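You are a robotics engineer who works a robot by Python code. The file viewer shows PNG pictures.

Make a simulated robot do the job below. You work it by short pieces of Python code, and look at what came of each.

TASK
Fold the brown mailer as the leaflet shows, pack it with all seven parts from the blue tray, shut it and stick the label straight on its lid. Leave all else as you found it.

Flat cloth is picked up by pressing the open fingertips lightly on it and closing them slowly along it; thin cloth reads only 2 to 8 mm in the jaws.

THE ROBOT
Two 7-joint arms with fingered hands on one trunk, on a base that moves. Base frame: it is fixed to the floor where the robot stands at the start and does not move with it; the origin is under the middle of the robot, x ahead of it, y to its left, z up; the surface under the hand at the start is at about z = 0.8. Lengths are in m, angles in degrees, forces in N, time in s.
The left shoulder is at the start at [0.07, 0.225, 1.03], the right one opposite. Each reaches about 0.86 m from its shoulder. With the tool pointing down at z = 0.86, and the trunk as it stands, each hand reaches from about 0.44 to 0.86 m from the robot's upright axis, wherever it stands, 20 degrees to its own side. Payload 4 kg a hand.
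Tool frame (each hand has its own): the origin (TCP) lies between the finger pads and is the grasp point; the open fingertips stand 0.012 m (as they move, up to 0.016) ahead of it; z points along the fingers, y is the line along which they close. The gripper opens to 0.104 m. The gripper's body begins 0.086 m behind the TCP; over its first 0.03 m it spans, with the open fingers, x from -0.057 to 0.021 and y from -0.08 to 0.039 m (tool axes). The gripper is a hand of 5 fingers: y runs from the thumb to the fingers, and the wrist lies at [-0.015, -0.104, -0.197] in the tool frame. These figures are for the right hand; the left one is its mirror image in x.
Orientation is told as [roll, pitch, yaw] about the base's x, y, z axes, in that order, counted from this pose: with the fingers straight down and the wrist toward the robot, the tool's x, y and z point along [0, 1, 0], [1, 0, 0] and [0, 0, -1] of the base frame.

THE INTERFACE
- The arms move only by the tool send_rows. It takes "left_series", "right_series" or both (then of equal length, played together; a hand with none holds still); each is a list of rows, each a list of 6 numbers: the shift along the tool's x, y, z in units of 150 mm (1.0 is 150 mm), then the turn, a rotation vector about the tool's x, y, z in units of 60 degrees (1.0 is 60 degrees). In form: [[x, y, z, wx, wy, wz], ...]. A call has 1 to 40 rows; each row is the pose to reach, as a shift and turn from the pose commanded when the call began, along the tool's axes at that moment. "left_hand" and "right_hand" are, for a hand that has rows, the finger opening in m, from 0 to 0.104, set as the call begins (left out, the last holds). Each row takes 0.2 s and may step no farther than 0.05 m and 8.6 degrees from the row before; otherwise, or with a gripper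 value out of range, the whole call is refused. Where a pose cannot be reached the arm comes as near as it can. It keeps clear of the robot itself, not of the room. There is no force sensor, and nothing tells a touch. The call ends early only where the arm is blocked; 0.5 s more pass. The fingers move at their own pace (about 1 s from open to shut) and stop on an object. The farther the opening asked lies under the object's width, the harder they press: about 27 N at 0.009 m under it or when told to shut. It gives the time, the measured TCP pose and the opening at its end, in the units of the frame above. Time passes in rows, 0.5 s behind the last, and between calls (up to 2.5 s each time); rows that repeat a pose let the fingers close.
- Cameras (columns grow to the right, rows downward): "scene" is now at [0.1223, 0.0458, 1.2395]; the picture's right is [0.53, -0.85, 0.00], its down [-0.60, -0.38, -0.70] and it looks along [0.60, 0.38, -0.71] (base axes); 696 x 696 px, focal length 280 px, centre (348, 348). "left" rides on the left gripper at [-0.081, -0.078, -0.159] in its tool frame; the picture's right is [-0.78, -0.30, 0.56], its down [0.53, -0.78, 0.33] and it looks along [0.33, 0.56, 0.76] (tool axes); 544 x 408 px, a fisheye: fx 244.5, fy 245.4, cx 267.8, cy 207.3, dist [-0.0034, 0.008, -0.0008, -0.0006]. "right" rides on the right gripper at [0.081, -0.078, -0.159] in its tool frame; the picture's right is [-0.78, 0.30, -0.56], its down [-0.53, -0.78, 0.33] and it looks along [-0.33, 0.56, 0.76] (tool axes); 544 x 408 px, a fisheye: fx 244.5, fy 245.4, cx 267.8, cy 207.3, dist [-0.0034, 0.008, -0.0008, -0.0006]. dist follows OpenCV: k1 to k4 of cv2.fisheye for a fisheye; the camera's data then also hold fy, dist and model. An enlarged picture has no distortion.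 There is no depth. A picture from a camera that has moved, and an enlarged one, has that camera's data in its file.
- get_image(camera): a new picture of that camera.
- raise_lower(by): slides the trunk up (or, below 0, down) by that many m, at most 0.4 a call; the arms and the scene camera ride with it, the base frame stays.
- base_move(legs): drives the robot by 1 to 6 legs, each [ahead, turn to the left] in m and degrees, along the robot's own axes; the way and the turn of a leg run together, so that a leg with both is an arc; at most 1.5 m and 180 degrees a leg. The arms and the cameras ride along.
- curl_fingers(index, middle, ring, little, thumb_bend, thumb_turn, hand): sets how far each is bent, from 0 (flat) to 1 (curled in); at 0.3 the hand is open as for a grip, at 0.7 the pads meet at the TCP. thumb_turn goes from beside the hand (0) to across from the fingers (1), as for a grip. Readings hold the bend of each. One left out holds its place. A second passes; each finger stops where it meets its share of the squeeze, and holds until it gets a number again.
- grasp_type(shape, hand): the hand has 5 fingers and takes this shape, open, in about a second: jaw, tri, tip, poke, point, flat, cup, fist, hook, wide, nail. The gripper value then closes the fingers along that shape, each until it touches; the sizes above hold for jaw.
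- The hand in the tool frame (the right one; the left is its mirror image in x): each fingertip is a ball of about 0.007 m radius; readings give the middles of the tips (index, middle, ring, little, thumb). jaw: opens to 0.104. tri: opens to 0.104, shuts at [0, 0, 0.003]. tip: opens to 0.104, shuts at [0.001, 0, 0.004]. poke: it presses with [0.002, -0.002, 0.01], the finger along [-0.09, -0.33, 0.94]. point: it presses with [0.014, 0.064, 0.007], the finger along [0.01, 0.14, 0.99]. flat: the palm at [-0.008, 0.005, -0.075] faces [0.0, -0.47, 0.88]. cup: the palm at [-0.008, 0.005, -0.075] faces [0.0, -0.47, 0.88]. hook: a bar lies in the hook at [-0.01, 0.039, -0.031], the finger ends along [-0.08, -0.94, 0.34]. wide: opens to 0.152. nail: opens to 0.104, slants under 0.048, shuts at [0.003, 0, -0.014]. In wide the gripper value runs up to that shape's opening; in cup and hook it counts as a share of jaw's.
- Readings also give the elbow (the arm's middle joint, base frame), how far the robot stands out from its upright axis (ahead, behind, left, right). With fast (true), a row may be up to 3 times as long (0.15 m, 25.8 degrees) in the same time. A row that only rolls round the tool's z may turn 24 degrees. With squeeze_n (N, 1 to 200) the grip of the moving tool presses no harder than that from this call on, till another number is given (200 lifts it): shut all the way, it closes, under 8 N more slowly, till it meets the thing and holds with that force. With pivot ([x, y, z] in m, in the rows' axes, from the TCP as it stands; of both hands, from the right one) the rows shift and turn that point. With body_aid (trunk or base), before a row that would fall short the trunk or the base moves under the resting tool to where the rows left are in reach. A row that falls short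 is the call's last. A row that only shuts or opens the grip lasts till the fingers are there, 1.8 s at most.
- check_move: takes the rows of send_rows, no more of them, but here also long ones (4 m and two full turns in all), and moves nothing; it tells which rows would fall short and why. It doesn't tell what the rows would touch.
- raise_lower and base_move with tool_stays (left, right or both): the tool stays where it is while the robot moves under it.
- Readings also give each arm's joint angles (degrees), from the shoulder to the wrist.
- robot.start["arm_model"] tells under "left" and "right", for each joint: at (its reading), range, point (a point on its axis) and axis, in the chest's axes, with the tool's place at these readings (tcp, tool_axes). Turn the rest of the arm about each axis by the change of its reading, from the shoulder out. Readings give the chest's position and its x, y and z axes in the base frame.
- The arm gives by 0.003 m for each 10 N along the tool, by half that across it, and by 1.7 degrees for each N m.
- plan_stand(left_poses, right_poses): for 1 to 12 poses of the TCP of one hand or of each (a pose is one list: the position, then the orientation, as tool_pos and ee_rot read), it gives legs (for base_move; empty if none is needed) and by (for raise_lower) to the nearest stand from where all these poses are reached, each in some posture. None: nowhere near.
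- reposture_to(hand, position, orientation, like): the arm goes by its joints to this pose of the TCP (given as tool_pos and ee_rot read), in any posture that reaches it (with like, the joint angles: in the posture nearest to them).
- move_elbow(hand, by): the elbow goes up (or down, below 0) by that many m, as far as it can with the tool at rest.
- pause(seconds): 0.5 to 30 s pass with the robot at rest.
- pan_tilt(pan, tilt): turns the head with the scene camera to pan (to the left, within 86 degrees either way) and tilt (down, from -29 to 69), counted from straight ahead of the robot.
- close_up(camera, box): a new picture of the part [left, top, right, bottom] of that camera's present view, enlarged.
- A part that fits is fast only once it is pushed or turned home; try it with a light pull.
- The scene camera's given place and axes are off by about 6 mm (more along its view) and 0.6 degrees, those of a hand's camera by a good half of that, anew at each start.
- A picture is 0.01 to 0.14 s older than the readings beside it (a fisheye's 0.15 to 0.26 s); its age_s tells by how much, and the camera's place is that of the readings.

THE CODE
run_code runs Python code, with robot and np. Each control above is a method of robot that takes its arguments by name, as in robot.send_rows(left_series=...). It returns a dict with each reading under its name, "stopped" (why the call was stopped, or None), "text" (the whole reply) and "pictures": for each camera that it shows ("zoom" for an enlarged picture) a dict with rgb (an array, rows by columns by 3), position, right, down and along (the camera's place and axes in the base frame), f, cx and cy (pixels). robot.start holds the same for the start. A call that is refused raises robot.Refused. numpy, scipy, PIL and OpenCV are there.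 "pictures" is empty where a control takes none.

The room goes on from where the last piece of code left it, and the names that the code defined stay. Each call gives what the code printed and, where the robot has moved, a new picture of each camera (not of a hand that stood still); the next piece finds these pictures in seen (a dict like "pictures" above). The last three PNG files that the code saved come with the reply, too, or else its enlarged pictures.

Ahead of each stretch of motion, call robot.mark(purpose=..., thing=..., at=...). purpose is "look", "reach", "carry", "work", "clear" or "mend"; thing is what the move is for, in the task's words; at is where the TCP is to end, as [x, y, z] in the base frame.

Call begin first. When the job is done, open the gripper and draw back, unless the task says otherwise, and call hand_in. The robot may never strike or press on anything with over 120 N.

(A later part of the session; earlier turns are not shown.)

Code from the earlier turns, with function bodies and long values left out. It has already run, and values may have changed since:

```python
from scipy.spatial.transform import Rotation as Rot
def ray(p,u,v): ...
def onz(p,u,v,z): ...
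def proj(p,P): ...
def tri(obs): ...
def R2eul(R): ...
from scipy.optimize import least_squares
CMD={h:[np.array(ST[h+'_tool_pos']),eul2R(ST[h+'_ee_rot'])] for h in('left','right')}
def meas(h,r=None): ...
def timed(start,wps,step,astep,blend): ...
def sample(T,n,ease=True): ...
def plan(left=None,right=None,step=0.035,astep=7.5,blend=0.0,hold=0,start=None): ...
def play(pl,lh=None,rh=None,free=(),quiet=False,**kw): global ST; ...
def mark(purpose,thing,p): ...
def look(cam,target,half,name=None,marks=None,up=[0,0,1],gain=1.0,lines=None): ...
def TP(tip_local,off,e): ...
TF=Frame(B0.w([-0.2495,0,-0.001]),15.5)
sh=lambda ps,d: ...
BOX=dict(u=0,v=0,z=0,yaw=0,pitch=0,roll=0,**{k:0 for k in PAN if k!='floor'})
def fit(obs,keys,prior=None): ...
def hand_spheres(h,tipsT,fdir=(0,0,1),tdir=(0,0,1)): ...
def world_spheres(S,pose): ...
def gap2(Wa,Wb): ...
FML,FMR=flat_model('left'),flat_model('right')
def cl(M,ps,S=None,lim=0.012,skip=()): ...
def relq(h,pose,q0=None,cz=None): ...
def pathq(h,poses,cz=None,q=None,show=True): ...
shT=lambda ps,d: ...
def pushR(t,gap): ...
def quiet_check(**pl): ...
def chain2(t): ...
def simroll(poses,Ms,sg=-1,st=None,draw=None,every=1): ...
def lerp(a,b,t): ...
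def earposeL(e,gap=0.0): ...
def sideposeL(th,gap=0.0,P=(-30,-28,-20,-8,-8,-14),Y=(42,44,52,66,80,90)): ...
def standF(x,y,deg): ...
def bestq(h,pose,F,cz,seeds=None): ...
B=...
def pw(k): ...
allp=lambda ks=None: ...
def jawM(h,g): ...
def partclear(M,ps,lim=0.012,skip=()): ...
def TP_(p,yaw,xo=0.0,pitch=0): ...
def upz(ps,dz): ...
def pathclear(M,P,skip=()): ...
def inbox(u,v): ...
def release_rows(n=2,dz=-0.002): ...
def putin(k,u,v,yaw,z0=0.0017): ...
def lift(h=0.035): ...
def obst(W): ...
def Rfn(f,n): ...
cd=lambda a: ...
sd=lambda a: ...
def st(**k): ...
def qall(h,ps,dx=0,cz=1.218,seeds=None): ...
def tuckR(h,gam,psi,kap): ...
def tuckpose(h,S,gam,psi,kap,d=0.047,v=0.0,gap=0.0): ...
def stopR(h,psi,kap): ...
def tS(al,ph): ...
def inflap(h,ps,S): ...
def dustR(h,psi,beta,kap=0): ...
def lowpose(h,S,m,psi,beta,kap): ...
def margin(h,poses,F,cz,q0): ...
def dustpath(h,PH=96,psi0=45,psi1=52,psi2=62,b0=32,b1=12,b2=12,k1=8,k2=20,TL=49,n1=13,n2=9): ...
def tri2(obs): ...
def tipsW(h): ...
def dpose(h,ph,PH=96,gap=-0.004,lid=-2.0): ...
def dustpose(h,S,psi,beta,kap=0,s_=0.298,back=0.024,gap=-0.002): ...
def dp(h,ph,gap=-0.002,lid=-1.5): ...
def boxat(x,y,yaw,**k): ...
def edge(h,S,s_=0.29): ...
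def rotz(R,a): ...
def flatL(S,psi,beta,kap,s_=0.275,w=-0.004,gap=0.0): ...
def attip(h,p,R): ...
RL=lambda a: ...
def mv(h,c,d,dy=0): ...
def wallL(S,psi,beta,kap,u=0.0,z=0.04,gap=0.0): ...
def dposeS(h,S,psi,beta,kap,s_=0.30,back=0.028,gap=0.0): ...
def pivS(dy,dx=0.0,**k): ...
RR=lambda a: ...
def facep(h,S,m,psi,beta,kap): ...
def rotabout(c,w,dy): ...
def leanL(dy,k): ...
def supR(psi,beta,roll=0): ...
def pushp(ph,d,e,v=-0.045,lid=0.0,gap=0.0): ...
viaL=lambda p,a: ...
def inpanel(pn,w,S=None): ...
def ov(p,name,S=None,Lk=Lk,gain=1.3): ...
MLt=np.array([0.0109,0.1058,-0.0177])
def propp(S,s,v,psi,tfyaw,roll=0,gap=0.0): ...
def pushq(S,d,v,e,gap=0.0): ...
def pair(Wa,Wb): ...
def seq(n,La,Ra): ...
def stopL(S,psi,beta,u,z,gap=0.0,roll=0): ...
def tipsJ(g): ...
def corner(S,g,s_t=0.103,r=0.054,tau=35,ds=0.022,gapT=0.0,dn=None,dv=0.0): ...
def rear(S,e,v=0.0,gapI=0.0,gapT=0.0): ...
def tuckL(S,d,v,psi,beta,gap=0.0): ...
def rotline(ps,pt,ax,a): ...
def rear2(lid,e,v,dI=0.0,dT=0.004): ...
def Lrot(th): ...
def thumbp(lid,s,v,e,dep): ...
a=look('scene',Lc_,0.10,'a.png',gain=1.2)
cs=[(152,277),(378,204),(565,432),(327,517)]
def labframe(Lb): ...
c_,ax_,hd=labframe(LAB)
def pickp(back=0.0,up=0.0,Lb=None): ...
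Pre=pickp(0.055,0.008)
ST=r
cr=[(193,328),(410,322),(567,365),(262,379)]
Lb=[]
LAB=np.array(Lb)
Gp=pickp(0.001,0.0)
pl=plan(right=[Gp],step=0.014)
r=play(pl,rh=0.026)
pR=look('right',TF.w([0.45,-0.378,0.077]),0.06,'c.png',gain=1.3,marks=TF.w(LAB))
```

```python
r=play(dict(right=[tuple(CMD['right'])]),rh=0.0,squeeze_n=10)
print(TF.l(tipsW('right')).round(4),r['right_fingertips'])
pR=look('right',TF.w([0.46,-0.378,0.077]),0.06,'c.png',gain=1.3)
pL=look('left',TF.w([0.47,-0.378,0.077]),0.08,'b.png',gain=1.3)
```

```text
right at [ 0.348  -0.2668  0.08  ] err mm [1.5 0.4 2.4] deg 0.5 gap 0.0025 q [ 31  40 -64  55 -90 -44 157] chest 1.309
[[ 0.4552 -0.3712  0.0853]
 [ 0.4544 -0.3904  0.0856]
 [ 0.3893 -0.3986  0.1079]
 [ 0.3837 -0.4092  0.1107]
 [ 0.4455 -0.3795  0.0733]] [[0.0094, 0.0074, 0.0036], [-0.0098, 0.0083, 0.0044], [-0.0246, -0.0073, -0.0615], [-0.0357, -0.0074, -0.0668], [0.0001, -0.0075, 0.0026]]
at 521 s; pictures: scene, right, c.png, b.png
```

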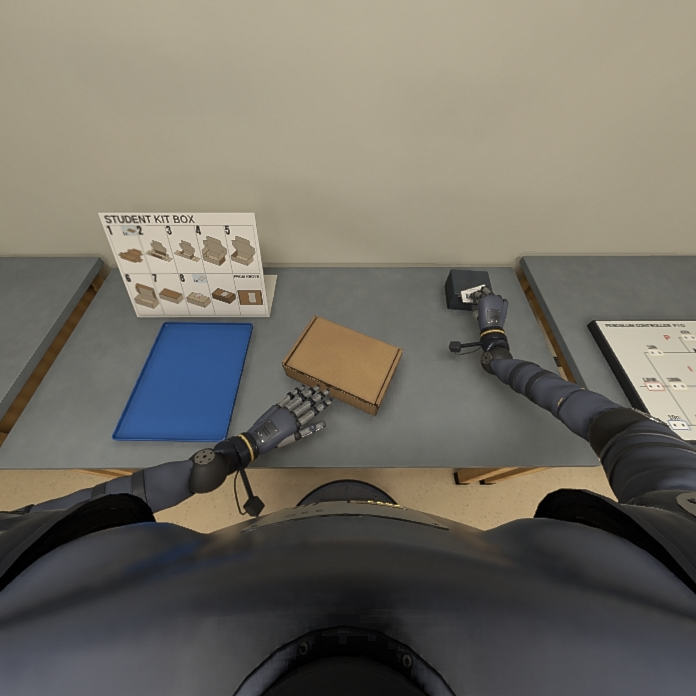

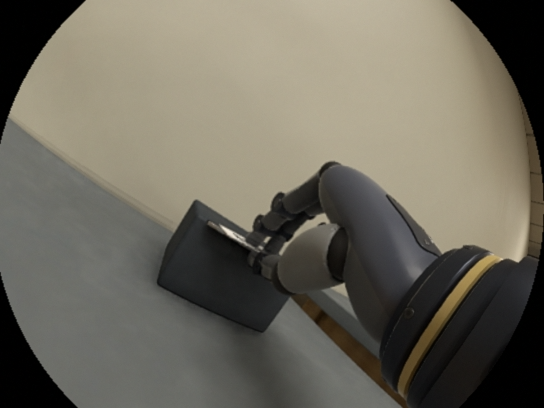

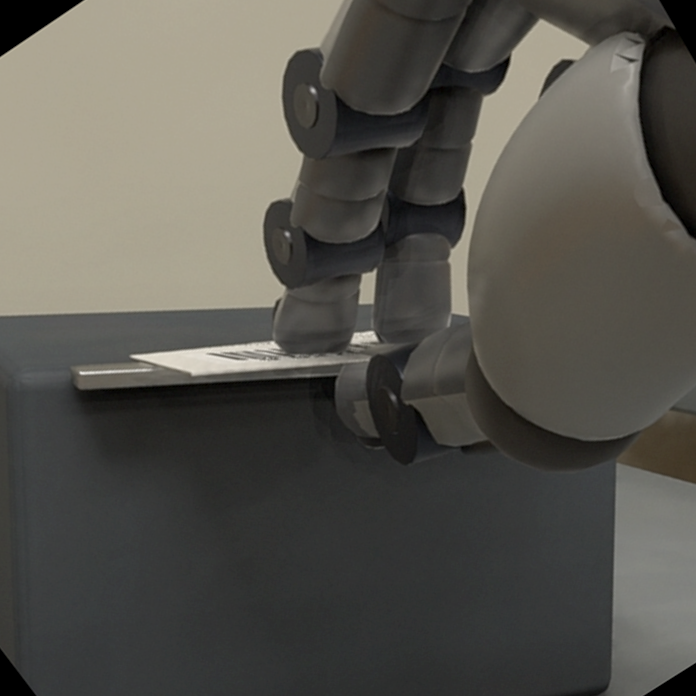

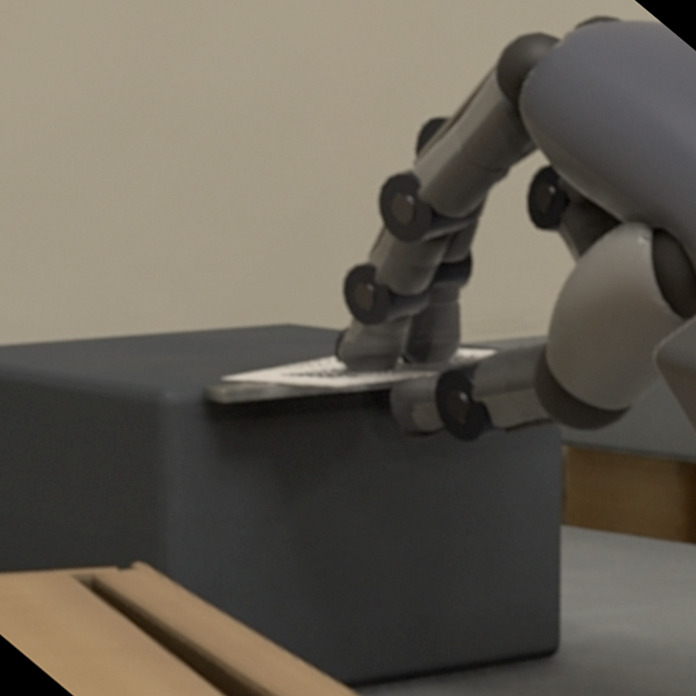

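```python
pS=look('scene',TF.w([0.47,-0.38,0.077]),0.08,'a.png',gain=1.2,marks=TF.w(LAB))
pR=look('right',TF.w([0.45,-0.365,0.077]),0.035,'c.png',gain=1.4)
pL=look('left',TF.w([0.45,-0.378,0.077]),0.05,'b.png',gain=1.4)
```

```text
at 521 s; pictures: a.png, c.png, b.png
```

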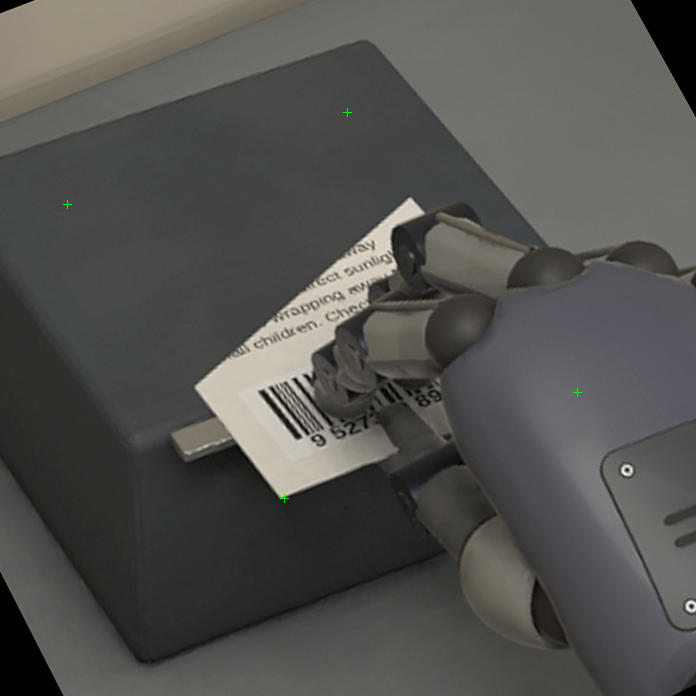

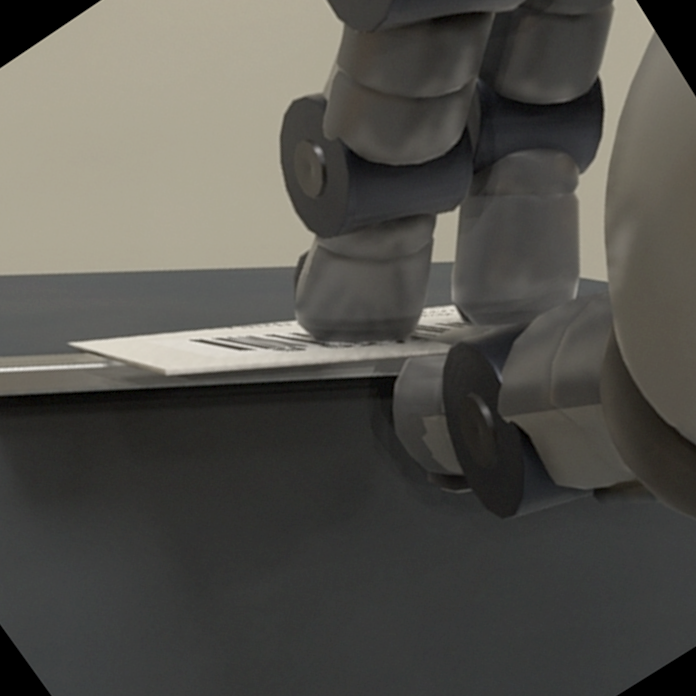

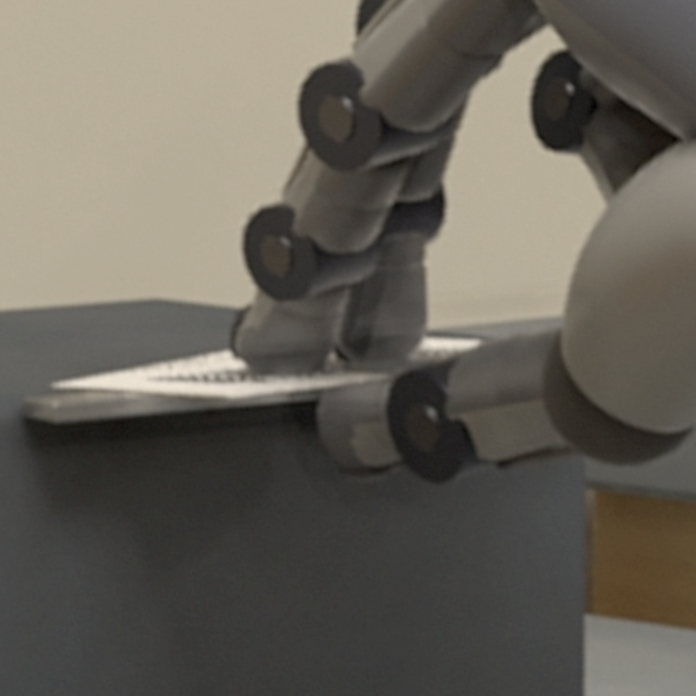

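```python
A1=shT(CMD['right'],[-0.006,0,0.022]);A2=shT(CMD['right'],[-0.05,0.03,0.085])
pl=plan(right=[A1,A2],step=0.02,blend=0.012)
mark('carry','label',A2[0])
r=play(pl)
print(r['right_fingertips'])
tc=meas('right')[0]+TF.R@np.array([0.04,0,-0.01])
pS=look('scene',tc,0.09,'a.png',gain=1.2)
pR=look('right',tc,0.08,'c.png',gain=1.4)
pL=look('left',tc,0.09,'b.png',gain=1.4)
```

```text
right at [ 0.289  -0.2627  0.1617] err mm [ 0.6 -0.4 -0.9] deg 0.2 gap 0.0007 q [ 22  54 -56  89 -69 -46 129] chest 1.309
[[0.0091, 0.0044, 0.0033], [-0.009, 0.0063, 0.002], [-0.0251, -0.0042, -0.0655], [-0.0369, -0.0057, -0.0707], [0.0006, -0.0052, 0.0024]]
at 523 s; pictures: scene, right, a.png, c.png, b.png
```

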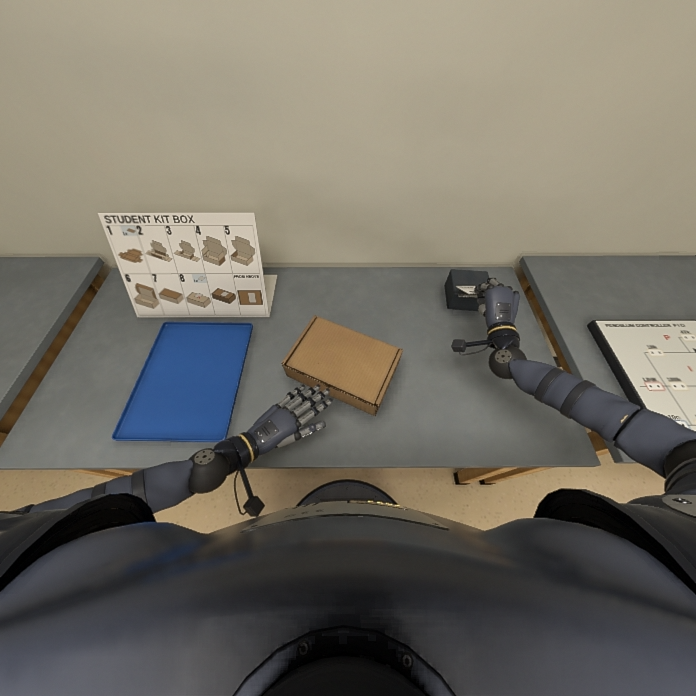

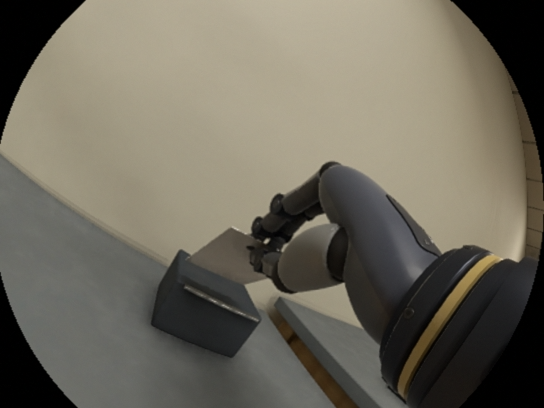

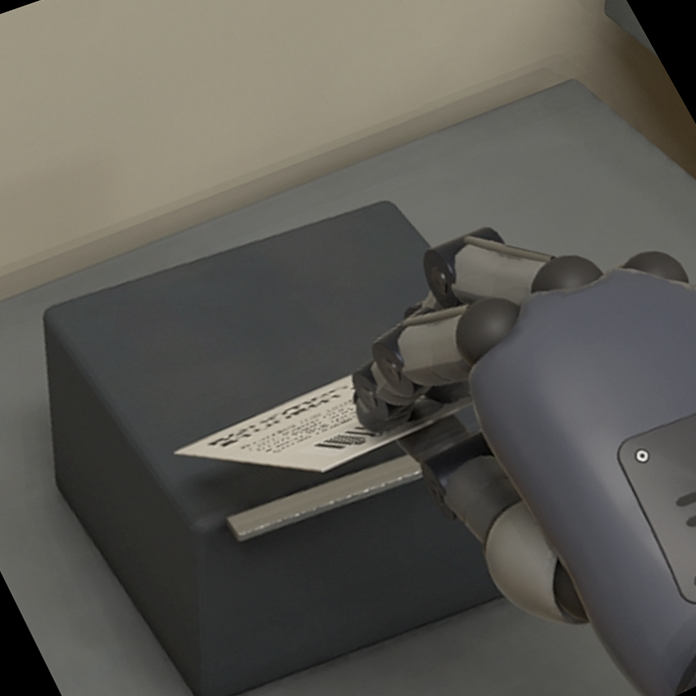

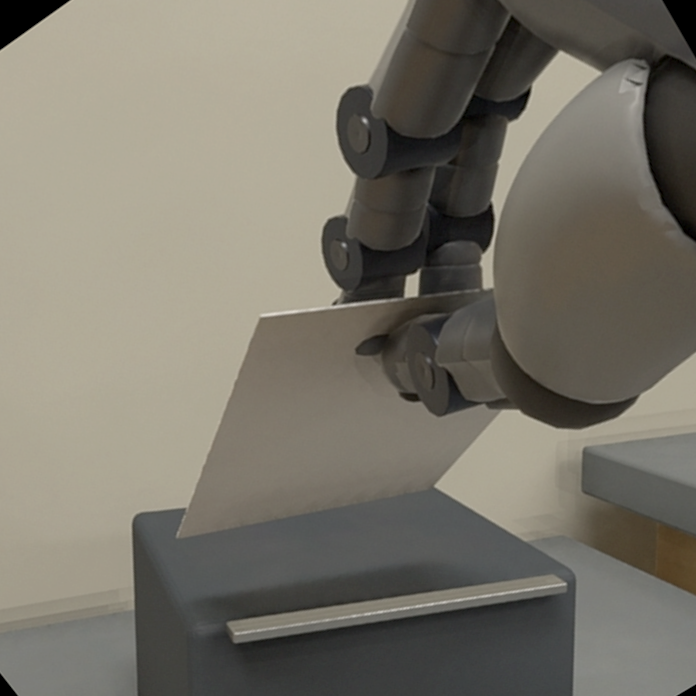

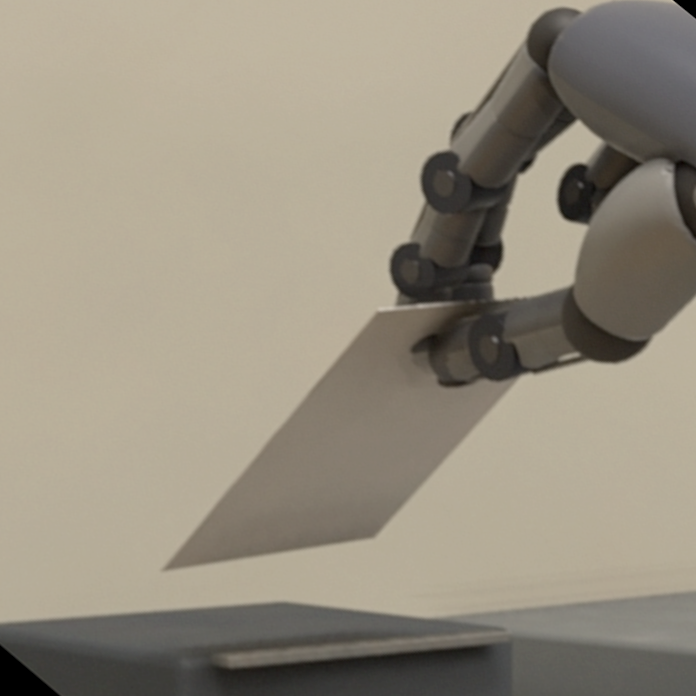

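```python
LW,LL=0.0755,0.114
CORN=dict(FL=(LL/2,LW/2),FR=(LL/2,-LW/2),NR=(-LL/2,-LW/2),NL=(-LL/2,LW/2))
def fitlab(obs,p0,R0_):
    def T(x): return p0+x[:3]*1e-3,R0_@Rot.from_rotvec(np.radians(x[3:])).as_matrix()
    def f(x):
        p,R=T(x);out=[]
        for pic_,u,v,k in obs:
            o,d=ray(pic_,u,v);w=p+R@np.array([*CORN[k],0])-o;out+=list((w-d*(w@d))*1e3)
        return np.r_[out,x*0.002]
    s=least_squares(f,np.zeros(6));print('res',np.linalg.norm(s.fun[:3*len(obs)].reshape(-1,3),axis=1).round(1));return T(s.x)
pT,RT=meas('right')
Rl0=np.c_[RT[:,2],RT[:,0],RT[:,1]];print(np.linalg.det(Rl0))
obs=[(pR,261,315,'NL'),(pR,176,539,'FL'),(pR,436,488,'FR'),(pL,379,310,'NL'),(pL,162,571,'FL'),(pL,375,537,'FR'),(pS,174,453,'FL'),(pS,324,472,'NL')]
pl_,Rl_=fitlab(obs,pT+RT[:,2]*0.043,Rl0)
LT=(RT.T@(pl_-pT),RT.T@Rl_);print(LT[0].round(4),LT[1].round(3))
print('pinch in label',((pT+RT@np.array([0,0,0.003])-pl_)@Rl_).round(4), 'euler TF',Rot.from_matrix(TF.R.T@Rl_).as_euler('xyz',degrees=True).round(1))
for sub in (obs[:3],obs[3:]):
    p2,R2=fitlab(sub,pT+RT[:,2]*0.043,Rl0);print((RT.T@(p2-pT)).round(4),Rot.from_matrix(TF.R.T@R2).as_euler('xyz',degrees=True).round(1))
```

```text
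1.0000000000000004
res [2.5 2.3 2.4 2.5 2.7 2.3 0.9 0.5]
[-0.0011 -0.0053  0.0465] [[-0.009  0.997  0.078]
 [-0.06  -0.078  0.995]
 [ 0.998  0.004  0.06 ]]
pinch in label [-0.0437  0.0005  0.0027] euler TF [-4.9 36.6 -6.5]
res [0. 0. 0.]
[ 0.0014 -0.0052  0.0404] [-5.2 36.1 -6.6]
res [0.8 1.1 0.6 1.7 0.6]
[-0.0026 -0.0065  0.0486] [-4.3 36.6 -6.4]
at 523 s; pictures: none, as the robot has not moved
```

```python
ZL=0.0795
def labpose(tilt,up=0.0,du=0.0,dv=0.0,yaw=0.0):
    R=B.R@Rot.from_euler('xyz',[0,tilt,yaw],degrees=True).as_matrix()
    far=B.w([0.057+du,-0.020+dv,ZL+up]);return far-R[:,0]*LL/2,R
def handfor(lp,LT_=None):
    LT_=LT_ or LT;R=lp[1]@LT_[1].T;return (lp[0]-R@LT_[0],R)
Hov=handfor(labpose(31,0.012));print(B.l(Hov[0]).round(4),R2eul(B.R.T@Hov[1]).round(1))
MT0=hand_spheres('right',ST['right_fingertips'],fdir=(0,np.sin(np.radians(-46)),np.cos(np.radians(-46))),tdir=(0,np.sin(np.radians(37)),np.cos(np.radians(37))))
def pinchat(tilt,Rh,du=0.0,dv=0.0):
    d=0.1007;return (B.w([0.057+du-d*cd(tilt),-0.020+dv,ZL+d*sd(tilt)])-Rh@np.array([0,-0.001,0.003]),Rh)
Fin=pinchat(11.5,Hov[1]);print(B.l(Fin[0]).round(4),cl(MT0,Fin,BOX,0.03))
def pressL(u,v,psi,beta,up=0.0,roll=0):
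    R=supR(psi,beta,roll);return (B.w([u,v,ZL+0.0078+up])-R@MLt,R)
for psi,beta,roll in((35,60,0),(35,80,0),(30,90,0),(45,70,0),(35,70,-20),(35,70,20),(25,75,0)):
    p=pressL(0.042,-0.02,psi,beta,0.003,roll);q,er,mg,P=relq('left',p,[45,48,-70,75,-75,45,110])
    print(psi,beta,roll,q.round().astype(int),round(er,3),cl(FML,p,BOX,0.015),pair(world_spheres(FML,p),world_spheres(MT0,Fin)),pair(world_spheres(FML,p),world_spheres(MT0,Hov)),B.l(p[0]+p[1]@np.array([-0.041,0.06,-0.045])).round(3))
```

```text
[-0.0306 -0.0195  0.1471] [  8.8 -62.1  -9.6]
[-0.0439 -0.0201  0.1018] {'front': 5, 'lid': 6, 'tuck': 7}
35 60 0 [  53   33  -75   88 -101   59  140] 0.0 {'lid': 4} (np.float64(0.003), 77, 10) (np.float64(0.004), 80, 17) [-0.024 -0.009  0.123]
35 80 0 [ 63  25 -84  70 -82  64 109] 0.0 {'lid': 4} (np.float64(0.02), 77, 10) (np.float64(0.019), 77, 17) [-0.016  0.012  0.123]
30 90 0 [ 63  18 -83  54 -73  71  89] 0.0 {'lid': 4} (np.float64(0.033), 77, 14) (np.float64(0.032), 77, 17) [-0.01   0.025  0.119]
45 70 0 [ 64  27 -84  82 -98  66 135] 0.0 {'lid': 4} (np.float64(0.01), 77, 9) (np.float64(0.002), 79, 17) [-0.019 -0.004  0.13 ]
35 70 -20 [  56   33  -79   85 -100   51  109] 0.0 {'lid': 3} (np.float64(0.015), 77, 17) (np.float64(0.032), 79, 17) [-0.022  0.014  0.106]
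35 70 20 [ 66  27 -90  71 -73  64 137] 0.0 {'back': 15, 'lid': 2} (np.float64(0.017), 77, 6) (np.float64(-0.001), 77, 17) [-0.012 -0.008  0.14 ]
25 75 0 [ 57  28 -79  69 -75  60 103] 0.0 {'lid': 5} (np.float64(0.016), 77, 14) (np.float64(0.024), 77, 17) [-0.02   0.012  0.115]
at 523 s; pictures: none, as the robot has not moved
```

```python
PSI,BETA,ROLL=32,85,-10
Wl=pressL(0.042,0.05,PSI,BETA,0.035,ROLL)
Y1=TP([-0.09,0.03,0.135],MLt,lerp(CMD['left'],Wl,0.3)[1])
M1=(TF.w([0.29,-0.15,0.185]),lerp(CMD['right'],Hov,0.55)[1])
M2=upz(Hov,0.018)
TR=timed(CMD['right'],[M1,M2,Hov],0.035,7,0.04);TLf=timed(CMD['left'],[Y1,Wl],0.035,7.2,0.03)
n=int(np.ceil(max(TR[2][-1],TLf[2][-1])))+3
pl=dict(right=sample(TR,n),left=sample(TLf,n-2)+[Wl]*2);print(n)
oL=pathq('left',pl['left'],show=False);oR=pathq('right',pl['right']+[Fin],show=False)
def fore(P): return np.c_[B.w(np.linspace(P[3],P[5],8)),np.full(8,0.05)]
for i,(a_,b_) in enumerate(zip(pl['left'],pl['right'])):
    lab=b_[0]+b_[1]@LT[0]+np.array([[*CORN[k],0] for k in CORN])@(b_[1]@LT[1]).T
    print(i,cl(FML,a_,BOX,0.015),cl(MT0,b_,BOX,0.015),round(gap2(np.r_[world_spheres(FML,a_),fore(oL[i][3])],np.r_[world_spheres(MT0,b_),fore(oR[i][3])]),3),B.l(lab)[:,2].min().round(3),oL[i][0].round().astype(int),oR[i][0].round().astype(int))
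print(oR[-1][0].round(),oR[-1][1],TF.l(B.w(oR[-1][3][3])).round(3))
print(quiet_check(left=pl['left']+[Wl]*3,right=pl['right']+[lerp(Hov,Fin,f) for f in(.33,.66,1)]))
```

```text
15
0 {} {} 0.26 0.098 [  0  59 -62 121 -40 -13  71] [ 20  52 -54  92 -68 -47 126]
1 {} {} 0.231 0.102 [ 15  64 -72 120 -30 -10  65] [ 17  50 -52  96 -66 -51 119]
2 {} {} 0.205 0.105 [ 33  67 -87 119 -20  -5  59] [ 15  47 -51  99 -66 -55 114]
3 {} {} 0.178 0.109 [  54   66 -105  116  -13   -1   56] [ 13  43 -50 102 -67 -59 109]
4 {} {} 0.149 0.113 [  71   62 -120  112  -11    3   57] [ 11  39 -50 105 -68 -63 104]
5 {} {} 0.12 0.116 [  80   56 -128  108  -14    7   62] [  9  35 -50 106 -71 -66 100]
6 {} {} 0.1 0.12 [  85   51 -131  103  -19   13   68] [  7  30 -50 107 -74 -69  97]
7 {} {} 0.093 0.122 [  87   46 -129   97  -27   19   75] [  6  25 -51 106 -78 -71  94]
8 {} {} 0.092 0.121 [  85   43 -124   90  -35   28   80] [  4  19 -52 105 -82 -73  92]
9 {} {} 0.097 0.119 [  82   40 -118   83  -43   37   82] [  3  14 -53 102 -87 -76  92]
10 {} {} 0.102 0.117 [  80   36 -111   74  -48   46   81] [  2   9 -55  99 -91 -78  92]
11 {} {} 0.089 0.114 [  78   31 -106   66  -52   54   79] [  1   4 -56  94 -95 -81  92]
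12 {} {} 0.082 0.111 [  76   28 -102   61  -56   59   77] [  1  -1 -58  89 -99 -85  94]
13 {} {} 0.073 0.105 [ 74  29 -99  61 -58  61  78] [   1   -5  -59   84 -101  -88   95]
14 {} {} 0.068 0.092 [ 73  29 -96  61 -61  62  79] [   1   -6  -59   81 -101  -89   98]
[   1.   -8.  -60.   70. -102.  -92.  106.] 1.628640990564894e-16 [-0.144 -0.154  0.187]
every row is in reach
at 523 s; pictures: scene
```

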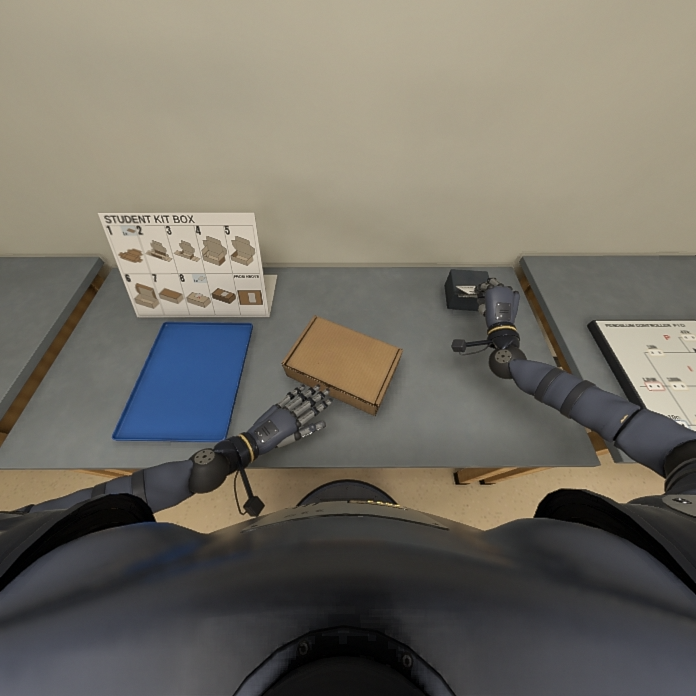

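```python
mark('carry','label',Hov[0])
r=play(pl)
print(r['right_fingertips'])
tc=B.w([0.01,-0.02,0.10])
pS=look('scene',B.w([0.0,-0.0,0.08]),0.175,'a.png',gain=1.2)
pR=look('right',tc,0.12,'c.png',gain=1.4)
pL=look('left',tc,0.13,'b.png',gain=1.4)
```

```text
right at [-0.0297 -0.019   0.1453] err mm [ 0.9  0.5 -1.8] deg 0.2 gap 0.0 q [ 10  -2 -71  80 -90 -99  98] chest 1.312
left at [0.036  0.1557 0.1128] err mm [ 0.8 -1.4  1.5] deg 0.3 gap 0.0 q [  87   24 -126   61  -31   51   67] chest 1.312
[[0.0075, 0.0036, 0.0033], [-0.0086, 0.0053, 0.003], [-0.0251, -0.0042, -0.0655], [-0.0369, -0.0057, -0.0707], [0.0006, -0.0052, 0.0024]]
at 527 s; pictures: scene, right, left, a.png, c.png, b.png
```

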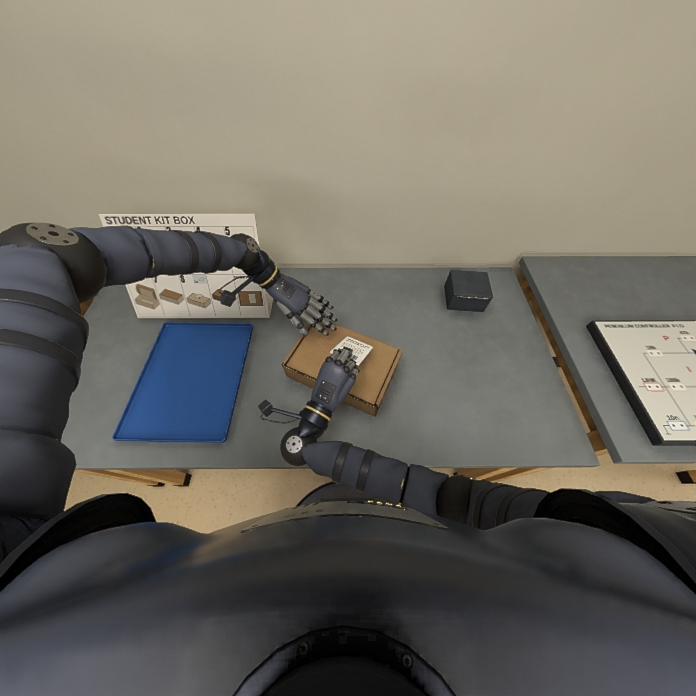

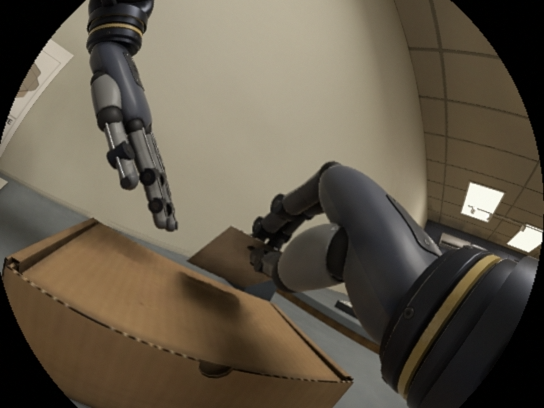

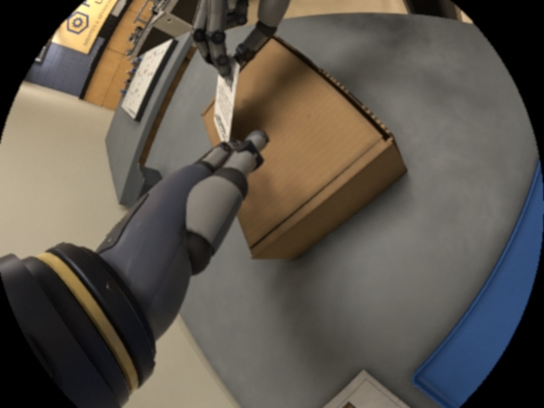

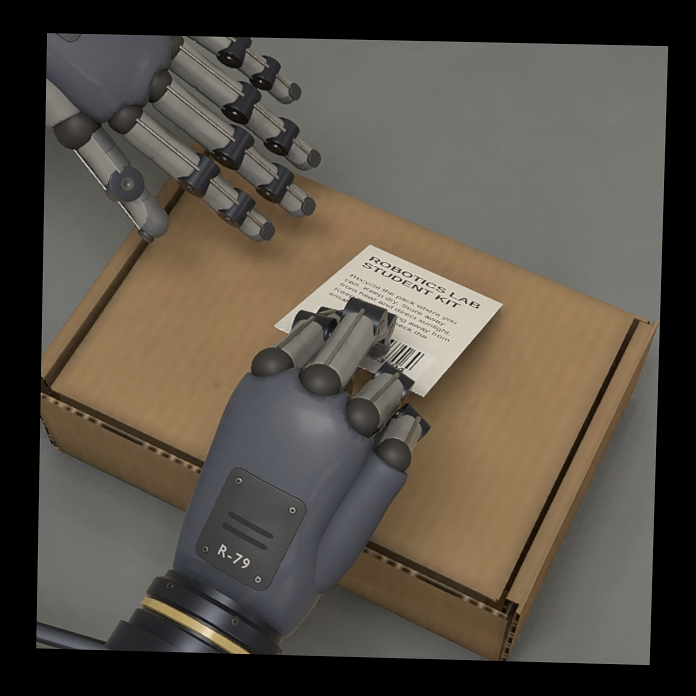

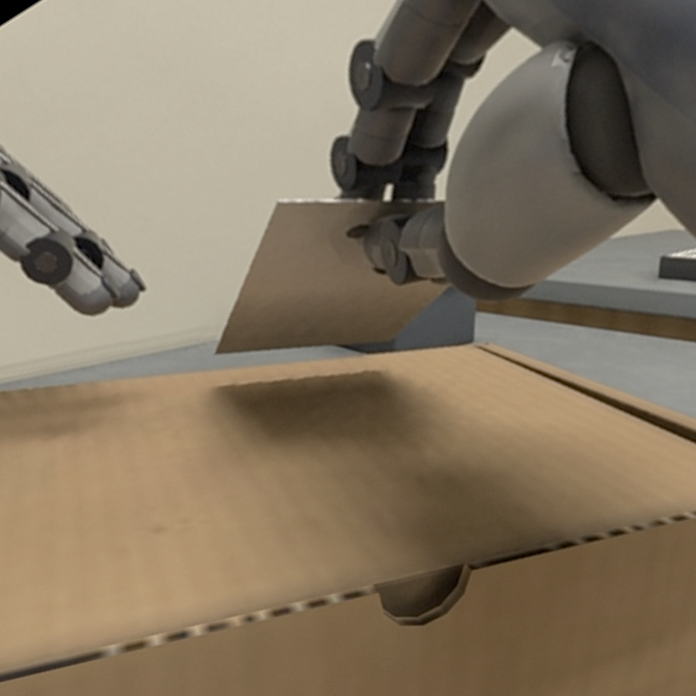

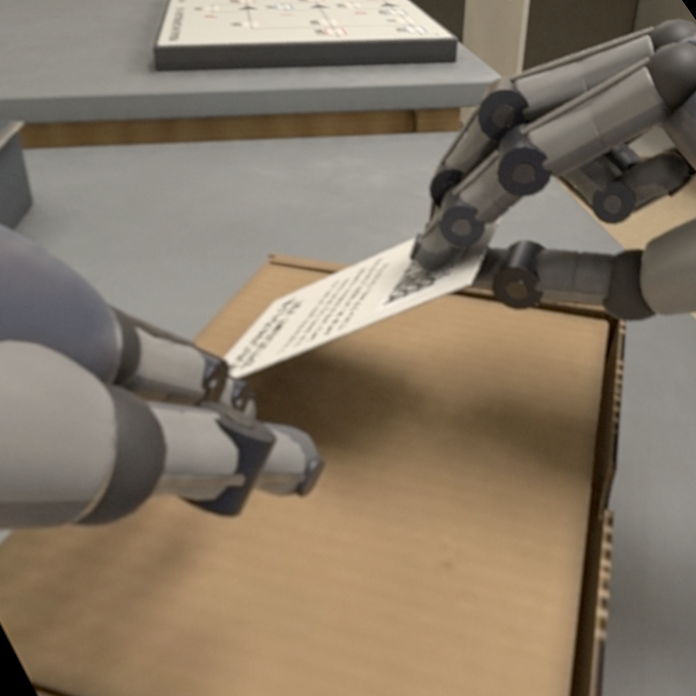

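```python
obs=[(pS,53,387,'lid',(0.334,0.1215)),(pS,498,601,'lid',(0.334,-0.1215)),(pS,637,320,'lid',(0.165,-0.1215)),(pS,656,321,'outR',(0.088,-0.211)),(pS,41,395,'front',(-0.1645,0.131)),(pS,505,615,'front',(-0.1645,-0.131)),(pS,502,660,'front',(-0.0865,-0.131)),
(pL,270,255,'outR',(0.088,-0.211)),(pL,610,321,'lid',(0.334,-0.1215)),(pR,477,344,'outR',(0.088,-0.211)),(pR,420,620,'front',(-0.154,0))]
fit(obs,['u','v','yaw','lid','front'])
obl=[(pS,370,245,'FL'),(pS,502,304,'FR'),(pS,423,397,'NR'),(pS,274,328,'NL'),(pL,275,300,'FR'),(pL,472,285,'NL'),(pR,277,201,'NL'),(pR,215,354,'FL'),(pR,392,341,'FR')]
lp0=labpose(31,0.012)
for sub in (obl,obl[:6],obl[:4]):
    p2,R2=fitlab(sub,*lp0);print('far mid',B.l(p2+R2[:,0]*LL/2).round(4),'near mid',B.l(p2-R2[:,0]*LL/2).round(4),Rot.from_matrix(B.R.T@R2).as_euler('xyz',degrees=True).round(1))
z0=B.w([0,0,0])[2]
def hd(p,a,b,z):
    A=B.l(onz(p,*a,z0+z));Bq=B.l(onz(p,*b,z0+z));d=A-Bq;return A.round(4),Bq.round(4),round(np.degrees(np.arctan2(-d[0],d[1])),2)
print('lid front',hd(pS,(53,387),(498,601),0.077));print('lid back',hd(pS,(320,184),(637,320),0.079))
print('lab far',hd(pS,(370,245),(502,304),0.090));print('lab near',hd(pS,(274,328),(423,397),0.149))
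```

```text
{'u': 0.0013, 'v': 0.0011, 'yaw': 0.4, 'lid': 88.8, 'front': 85.4} res mm [0.8 1.2 3.  1.9 7.2 2.8 0.7 0.8 0.  6.3 4. ]
res [1.4 1.4 1.3 1.9 2.5 2.2 2.2 0.9 0.8]
far mid [ 0.0553 -0.0216  0.0904] near mid [-0.0415 -0.0209  0.1506] [ 0.5 31.9 -0.4]
res [1.  1.5 1.1 1.1 2.3 2.3]
far mid [ 0.055  -0.0223  0.0907] near mid [-0.0419 -0.0219  0.1509] [ 0.4 31.8 -0.2]
res [0.1 0.1 0.1 0.1]
far mid [ 0.0563 -0.0212  0.0862] near mid [-0.0407 -0.0209  0.1461] [ 0.6 31.7 -0.2]
lid front (array([-0.086 ,  0.1207,  0.077 ]), array([-0.086 , -0.1221,  0.077 ]), np.float64(-0.0))
lid back (array([0.0843, 0.0607, 0.079 ]), array([ 0.0829, -0.1228,  0.079 ]), np.float64(-0.44))
lab far (array([0.0547, 0.0156, 0.09  ]), array([ 0.0533, -0.0597,  0.09  ]), np.float64(-1.02))
lab near (array([-0.0417,  0.016 ,  0.149 ]), array([-0.0425, -0.0592,  0.149 ]), np.float64(-0.63))
at 527 s; pictures: none, as the robot has not moved
```

```python
H0=tuple(CMD['right']);pin0=H0[0]+H0[1]@np.array([0,0,0.003])
Rh=rotz(H0[1],0.4)
def pin(tilt,up=0.0):
    d=0.098;dp=np.array([0.003-d*(cd(tilt)-cd(33.1)),0.0015,-0.0115+up+d*(sd(tilt)-sd(33.1))])
    return (pin0+B.R@dp-Rh@np.array([0,0,0.003]),Rh)
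Ra=[pin(33.1,0.007),pin(33.1,0.001),pin(30),pin(25.5),pin(21),pin(17),pin(14),pin(12.8)]
Pl=pressL(0.044,-0.019,PSI,BETA,0.009,ROLL)
La=sample(timed(CMD['left'],[sh(Pl,[0,0.015,0.018]),Pl],0.02,7,0.01),len(Ra))
for a_,b_ in zip(La,Ra): print(B.l(b_[0]).round(4),cl(MT0,b_,BOX,0.012),pair(world_spheres(FML,a_),world_spheres(MT0,b_))[0],B.l(a_[0]+a_[1]@MLt).round(3))
mark('carry','label',Ra[-1][0])
r=play(dict(left=La,right=Ra),squeeze_n=5)
print(r['right_fingertips'])
tc=B.w([0.0,-0.02,0.085])
pS=look('scene',B.w([0.0,-0.0,0.08]),0.175,'a.png',gain=1.2)
pR=look('right',tc,0.09,'c.png',gain=1.4)
pL=look('left',tc,0.10,'b.png',gain=1.4)
```

```text
[-0.0276 -0.018   0.1426] {} 0.06 [0.042 0.044 0.121]
[-0.0276 -0.018   0.1366] {} 0.05 [0.043 0.033 0.12 ]
[-0.0304 -0.018   0.1311] {} 0.044 [0.043 0.022 0.118]
[-0.034  -0.018   0.1243] {} 0.04 [0.043 0.011 0.117]
[-0.037  -0.018   0.1172] {} 0.039 [0.044 0.    0.114]
[-0.0392 -0.018   0.1107] {} 0.037 [ 0.044 -0.009  0.108]
[-0.0406 -0.018   0.1058] {'front': 8} 0.032 [ 0.044 -0.015  0.101]
[-0.0411 -0.018   0.1038] {'front': 6, 'lid': 11, 'tuck': 11} 0.029 [ 0.044 -0.019  0.096]
left at [0.0374 0.0876 0.0865] err mm [ 0.2 -0.4  1.2] deg 0.3 gap 0.0 q [  86   19 -128   66  -32   42   73] chest 1.308
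right at [-0.0409 -0.0177  0.1029] err mm [ 0.2  0.3 -0.9] deg 0.4 gap 0.0 q [  14   -3  -78   70  -83 -105  106] chest 1.308
[[0.0084, 0.0056, 0.0036], [-0.0088, 0.0066, 0.0035], [-0.0253, -0.0052, -0.0648], [-0.0366, -0.0057, -0.07], [-0.0008, -0.0055, 0.003]]
at 529 s; pictures: scene, right, left, a.png, c.png, b.png
```

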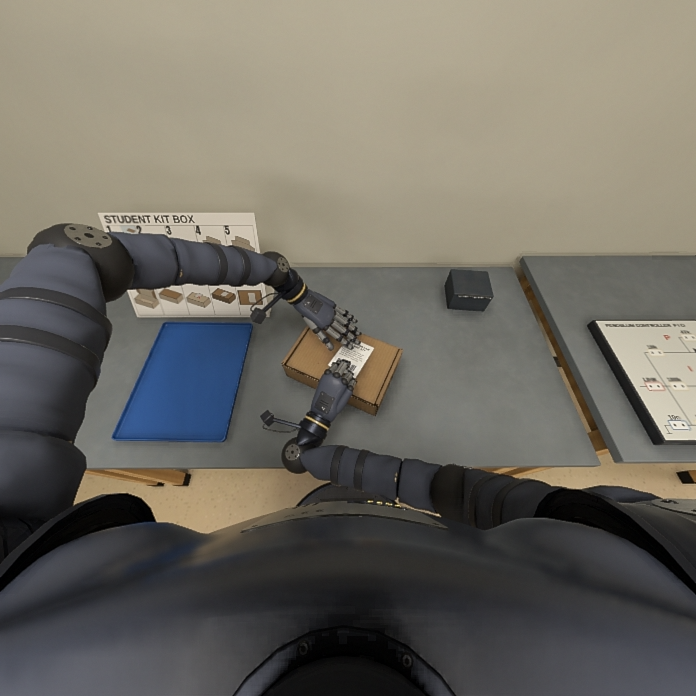

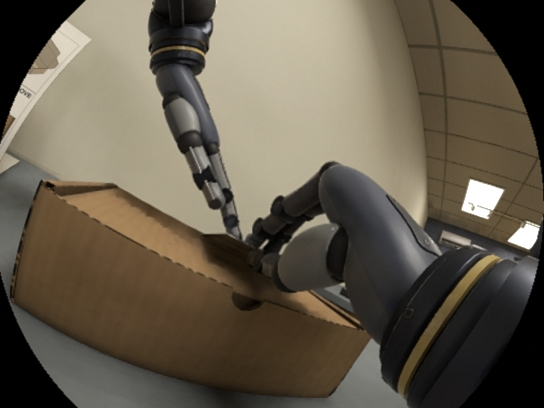

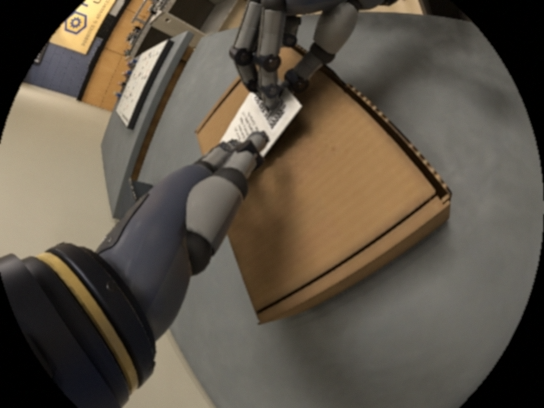

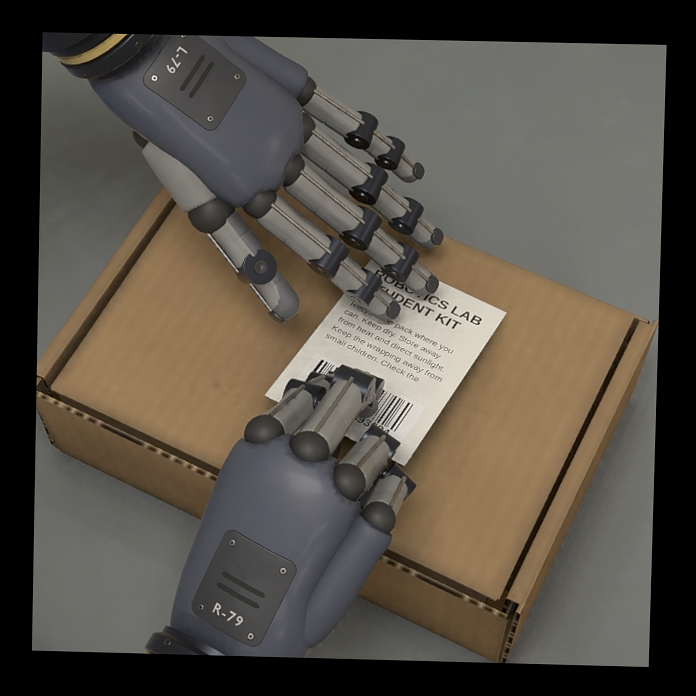

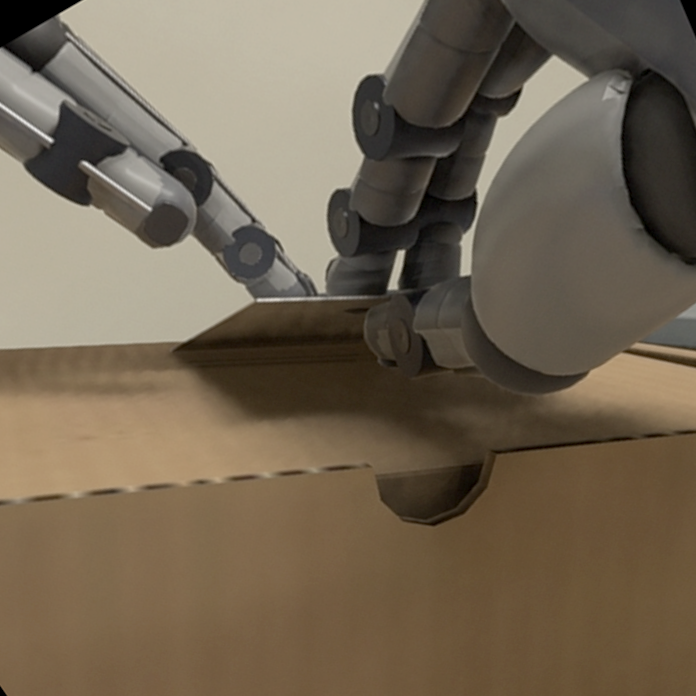

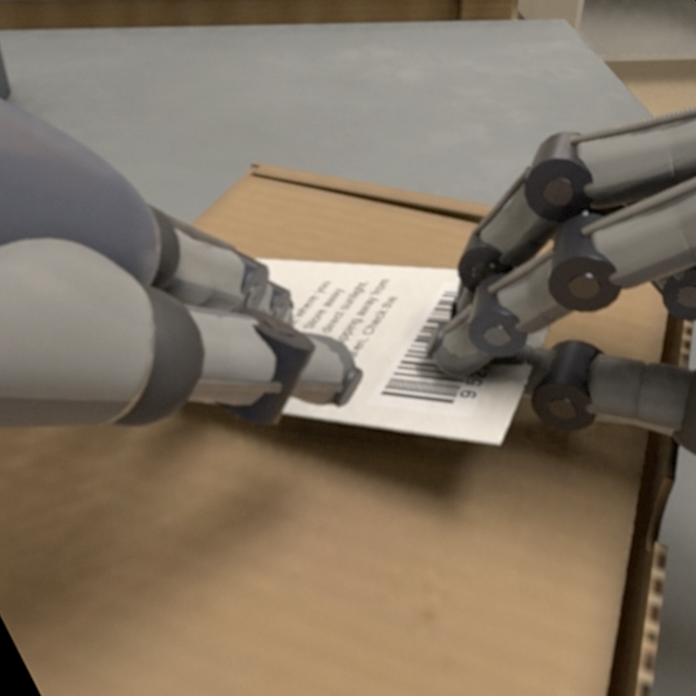

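```python
obl=[(pS,506,313,'FR'),(pS,406,468,'NR'),(pS,265,394,'NL'),(pL,499,445,'NL'),(pR,256,299,'NL'),(pR,173,351,'FL')]
lp0=labpose(13,0.0)
for sub in (obl,obl[:4]):
    p2,R2=fitlab(sub,*lp0);print('far mid',B.l(p2+R2[:,0]*LL/2).round(4),'near mid',B.l(p2-R2[:,0]*LL/2).round(4),Rot.from_matrix(B.R.T@R2).as_euler('xyz',degrees=True).round(1))
print('lid front',hd(pS,(51,388),(499,602),0.076));print('lid back',hd(pS,(450,238),(639,319),0.079))
print('lab far',hd(pS,(440,284),(506,313),0.079));print('lab near',hd(pS,(265,394),(406,468),0.105))
for t in tipsW('left')[:3]: print(((t-p2)@R2).round(4),B.l(t).round(4))
print(B.l(tipsW('right')).round(4))
```

```text
res [0.1 1.3 0.2 0.7 1.5 0.3]
far mid [ 0.0589 -0.0239  0.078 ] near mid [-0.053  -0.0197  0.0995] [ 1.8 10.9 -2.1]
res [0.1 0.6 0.7 0.4]
far mid [ 0.0592 -0.0236  0.0774] near mid [-0.0528 -0.0202  0.0985] [ 2.  10.7 -1.7]
lid front (array([-0.0864,  0.1218,  0.076 ]), array([-0.086 , -0.1226,  0.076 ]), np.float64(0.11))
lid back (array([ 0.0849, -0.0166,  0.079 ]), array([ 0.0839, -0.1236,  0.079 ]), np.float64(-0.51))
lab far (array([ 0.0564, -0.0243,  0.079 ]), array([ 0.056 , -0.0619,  0.079 ]), np.float64(-0.61))
lab near (array([-0.0535,  0.0166,  0.105 ]), array([-0.0575, -0.0599,  0.105 ]), np.float64(-3.02))
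[0.0141 0.0128 0.0155] [ 0.0204 -0.0102  0.101 ]
[0.0373 0.0036 0.0182] [ 0.0433 -0.0201  0.099 ]
[0.0563 0.0121 0.0312] [ 0.0647 -0.0127  0.1086]
[[-0.0348 -0.0097  0.1067]
 [-0.035  -0.0269  0.1065]
 [-0.1014 -0.0428  0.1268]
 [-0.1065 -0.0541  0.128 ]
 [-0.0408 -0.0181  0.0966]]
at 529 s; pictures: none, as the robot has not moved
```

```python
far=B.w([0.059,-0.0238,0.079])
Rr=rotabout(tuple(CMD['right']),far,1.6)
z_now=0.099
def PL(z,u=0.043,v=-0.021,roll=3): return pressL(u,v,PSI,BETA,z-0.0012-ZL-0.0078,roll)
pl=dict(left=[PL(0.097,roll=-4),PL(0.093),PL(0.089),PL(0.0872)],right=[lerp(CMD['right'],Rr,0.6),Rr,Rr,Rr])
print(pair(world_spheres(FML,pl['left'][-1]),world_spheres(MT0,Rr)))
mark('work','label',pl['left'][-1][0])
r=play(pl)
print(B.l(tipsW('left'))[:2].round(4),r['left_fingertips'][:2])
pR=look('right',B.w([0.0,-0.02,0.085]),0.09,'c.png',gain=1.4)
pS=look('scene',B.w([0.0,-0.02,0.08]),0.10,'a.png',gain=1.2)
```

```text
(np.float64(0.024), 77, 15)
left at [0.0178 0.0837 0.0788] err mm [-1.1  0.   2.4] deg 0.1 gap 0.0 q [  84   16 -128   60  -31   51   86] chest 1.310
right at [-0.0399 -0.0217  0.1025] err mm [ 1.3 -0.8 -1.3] deg 0.3 gap 0.0 q [  14   -1  -79   72  -83 -104  105] chest 1.310
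[[ 0.0188 -0.0149  0.0972]
 [ 0.042  -0.0215  0.0909]] [[-0.0117, 0.0965, -0.0248], [0.0108, 0.1061, -0.0204]]
at 531 s; pictures: scene, left, c.png, a.png
```

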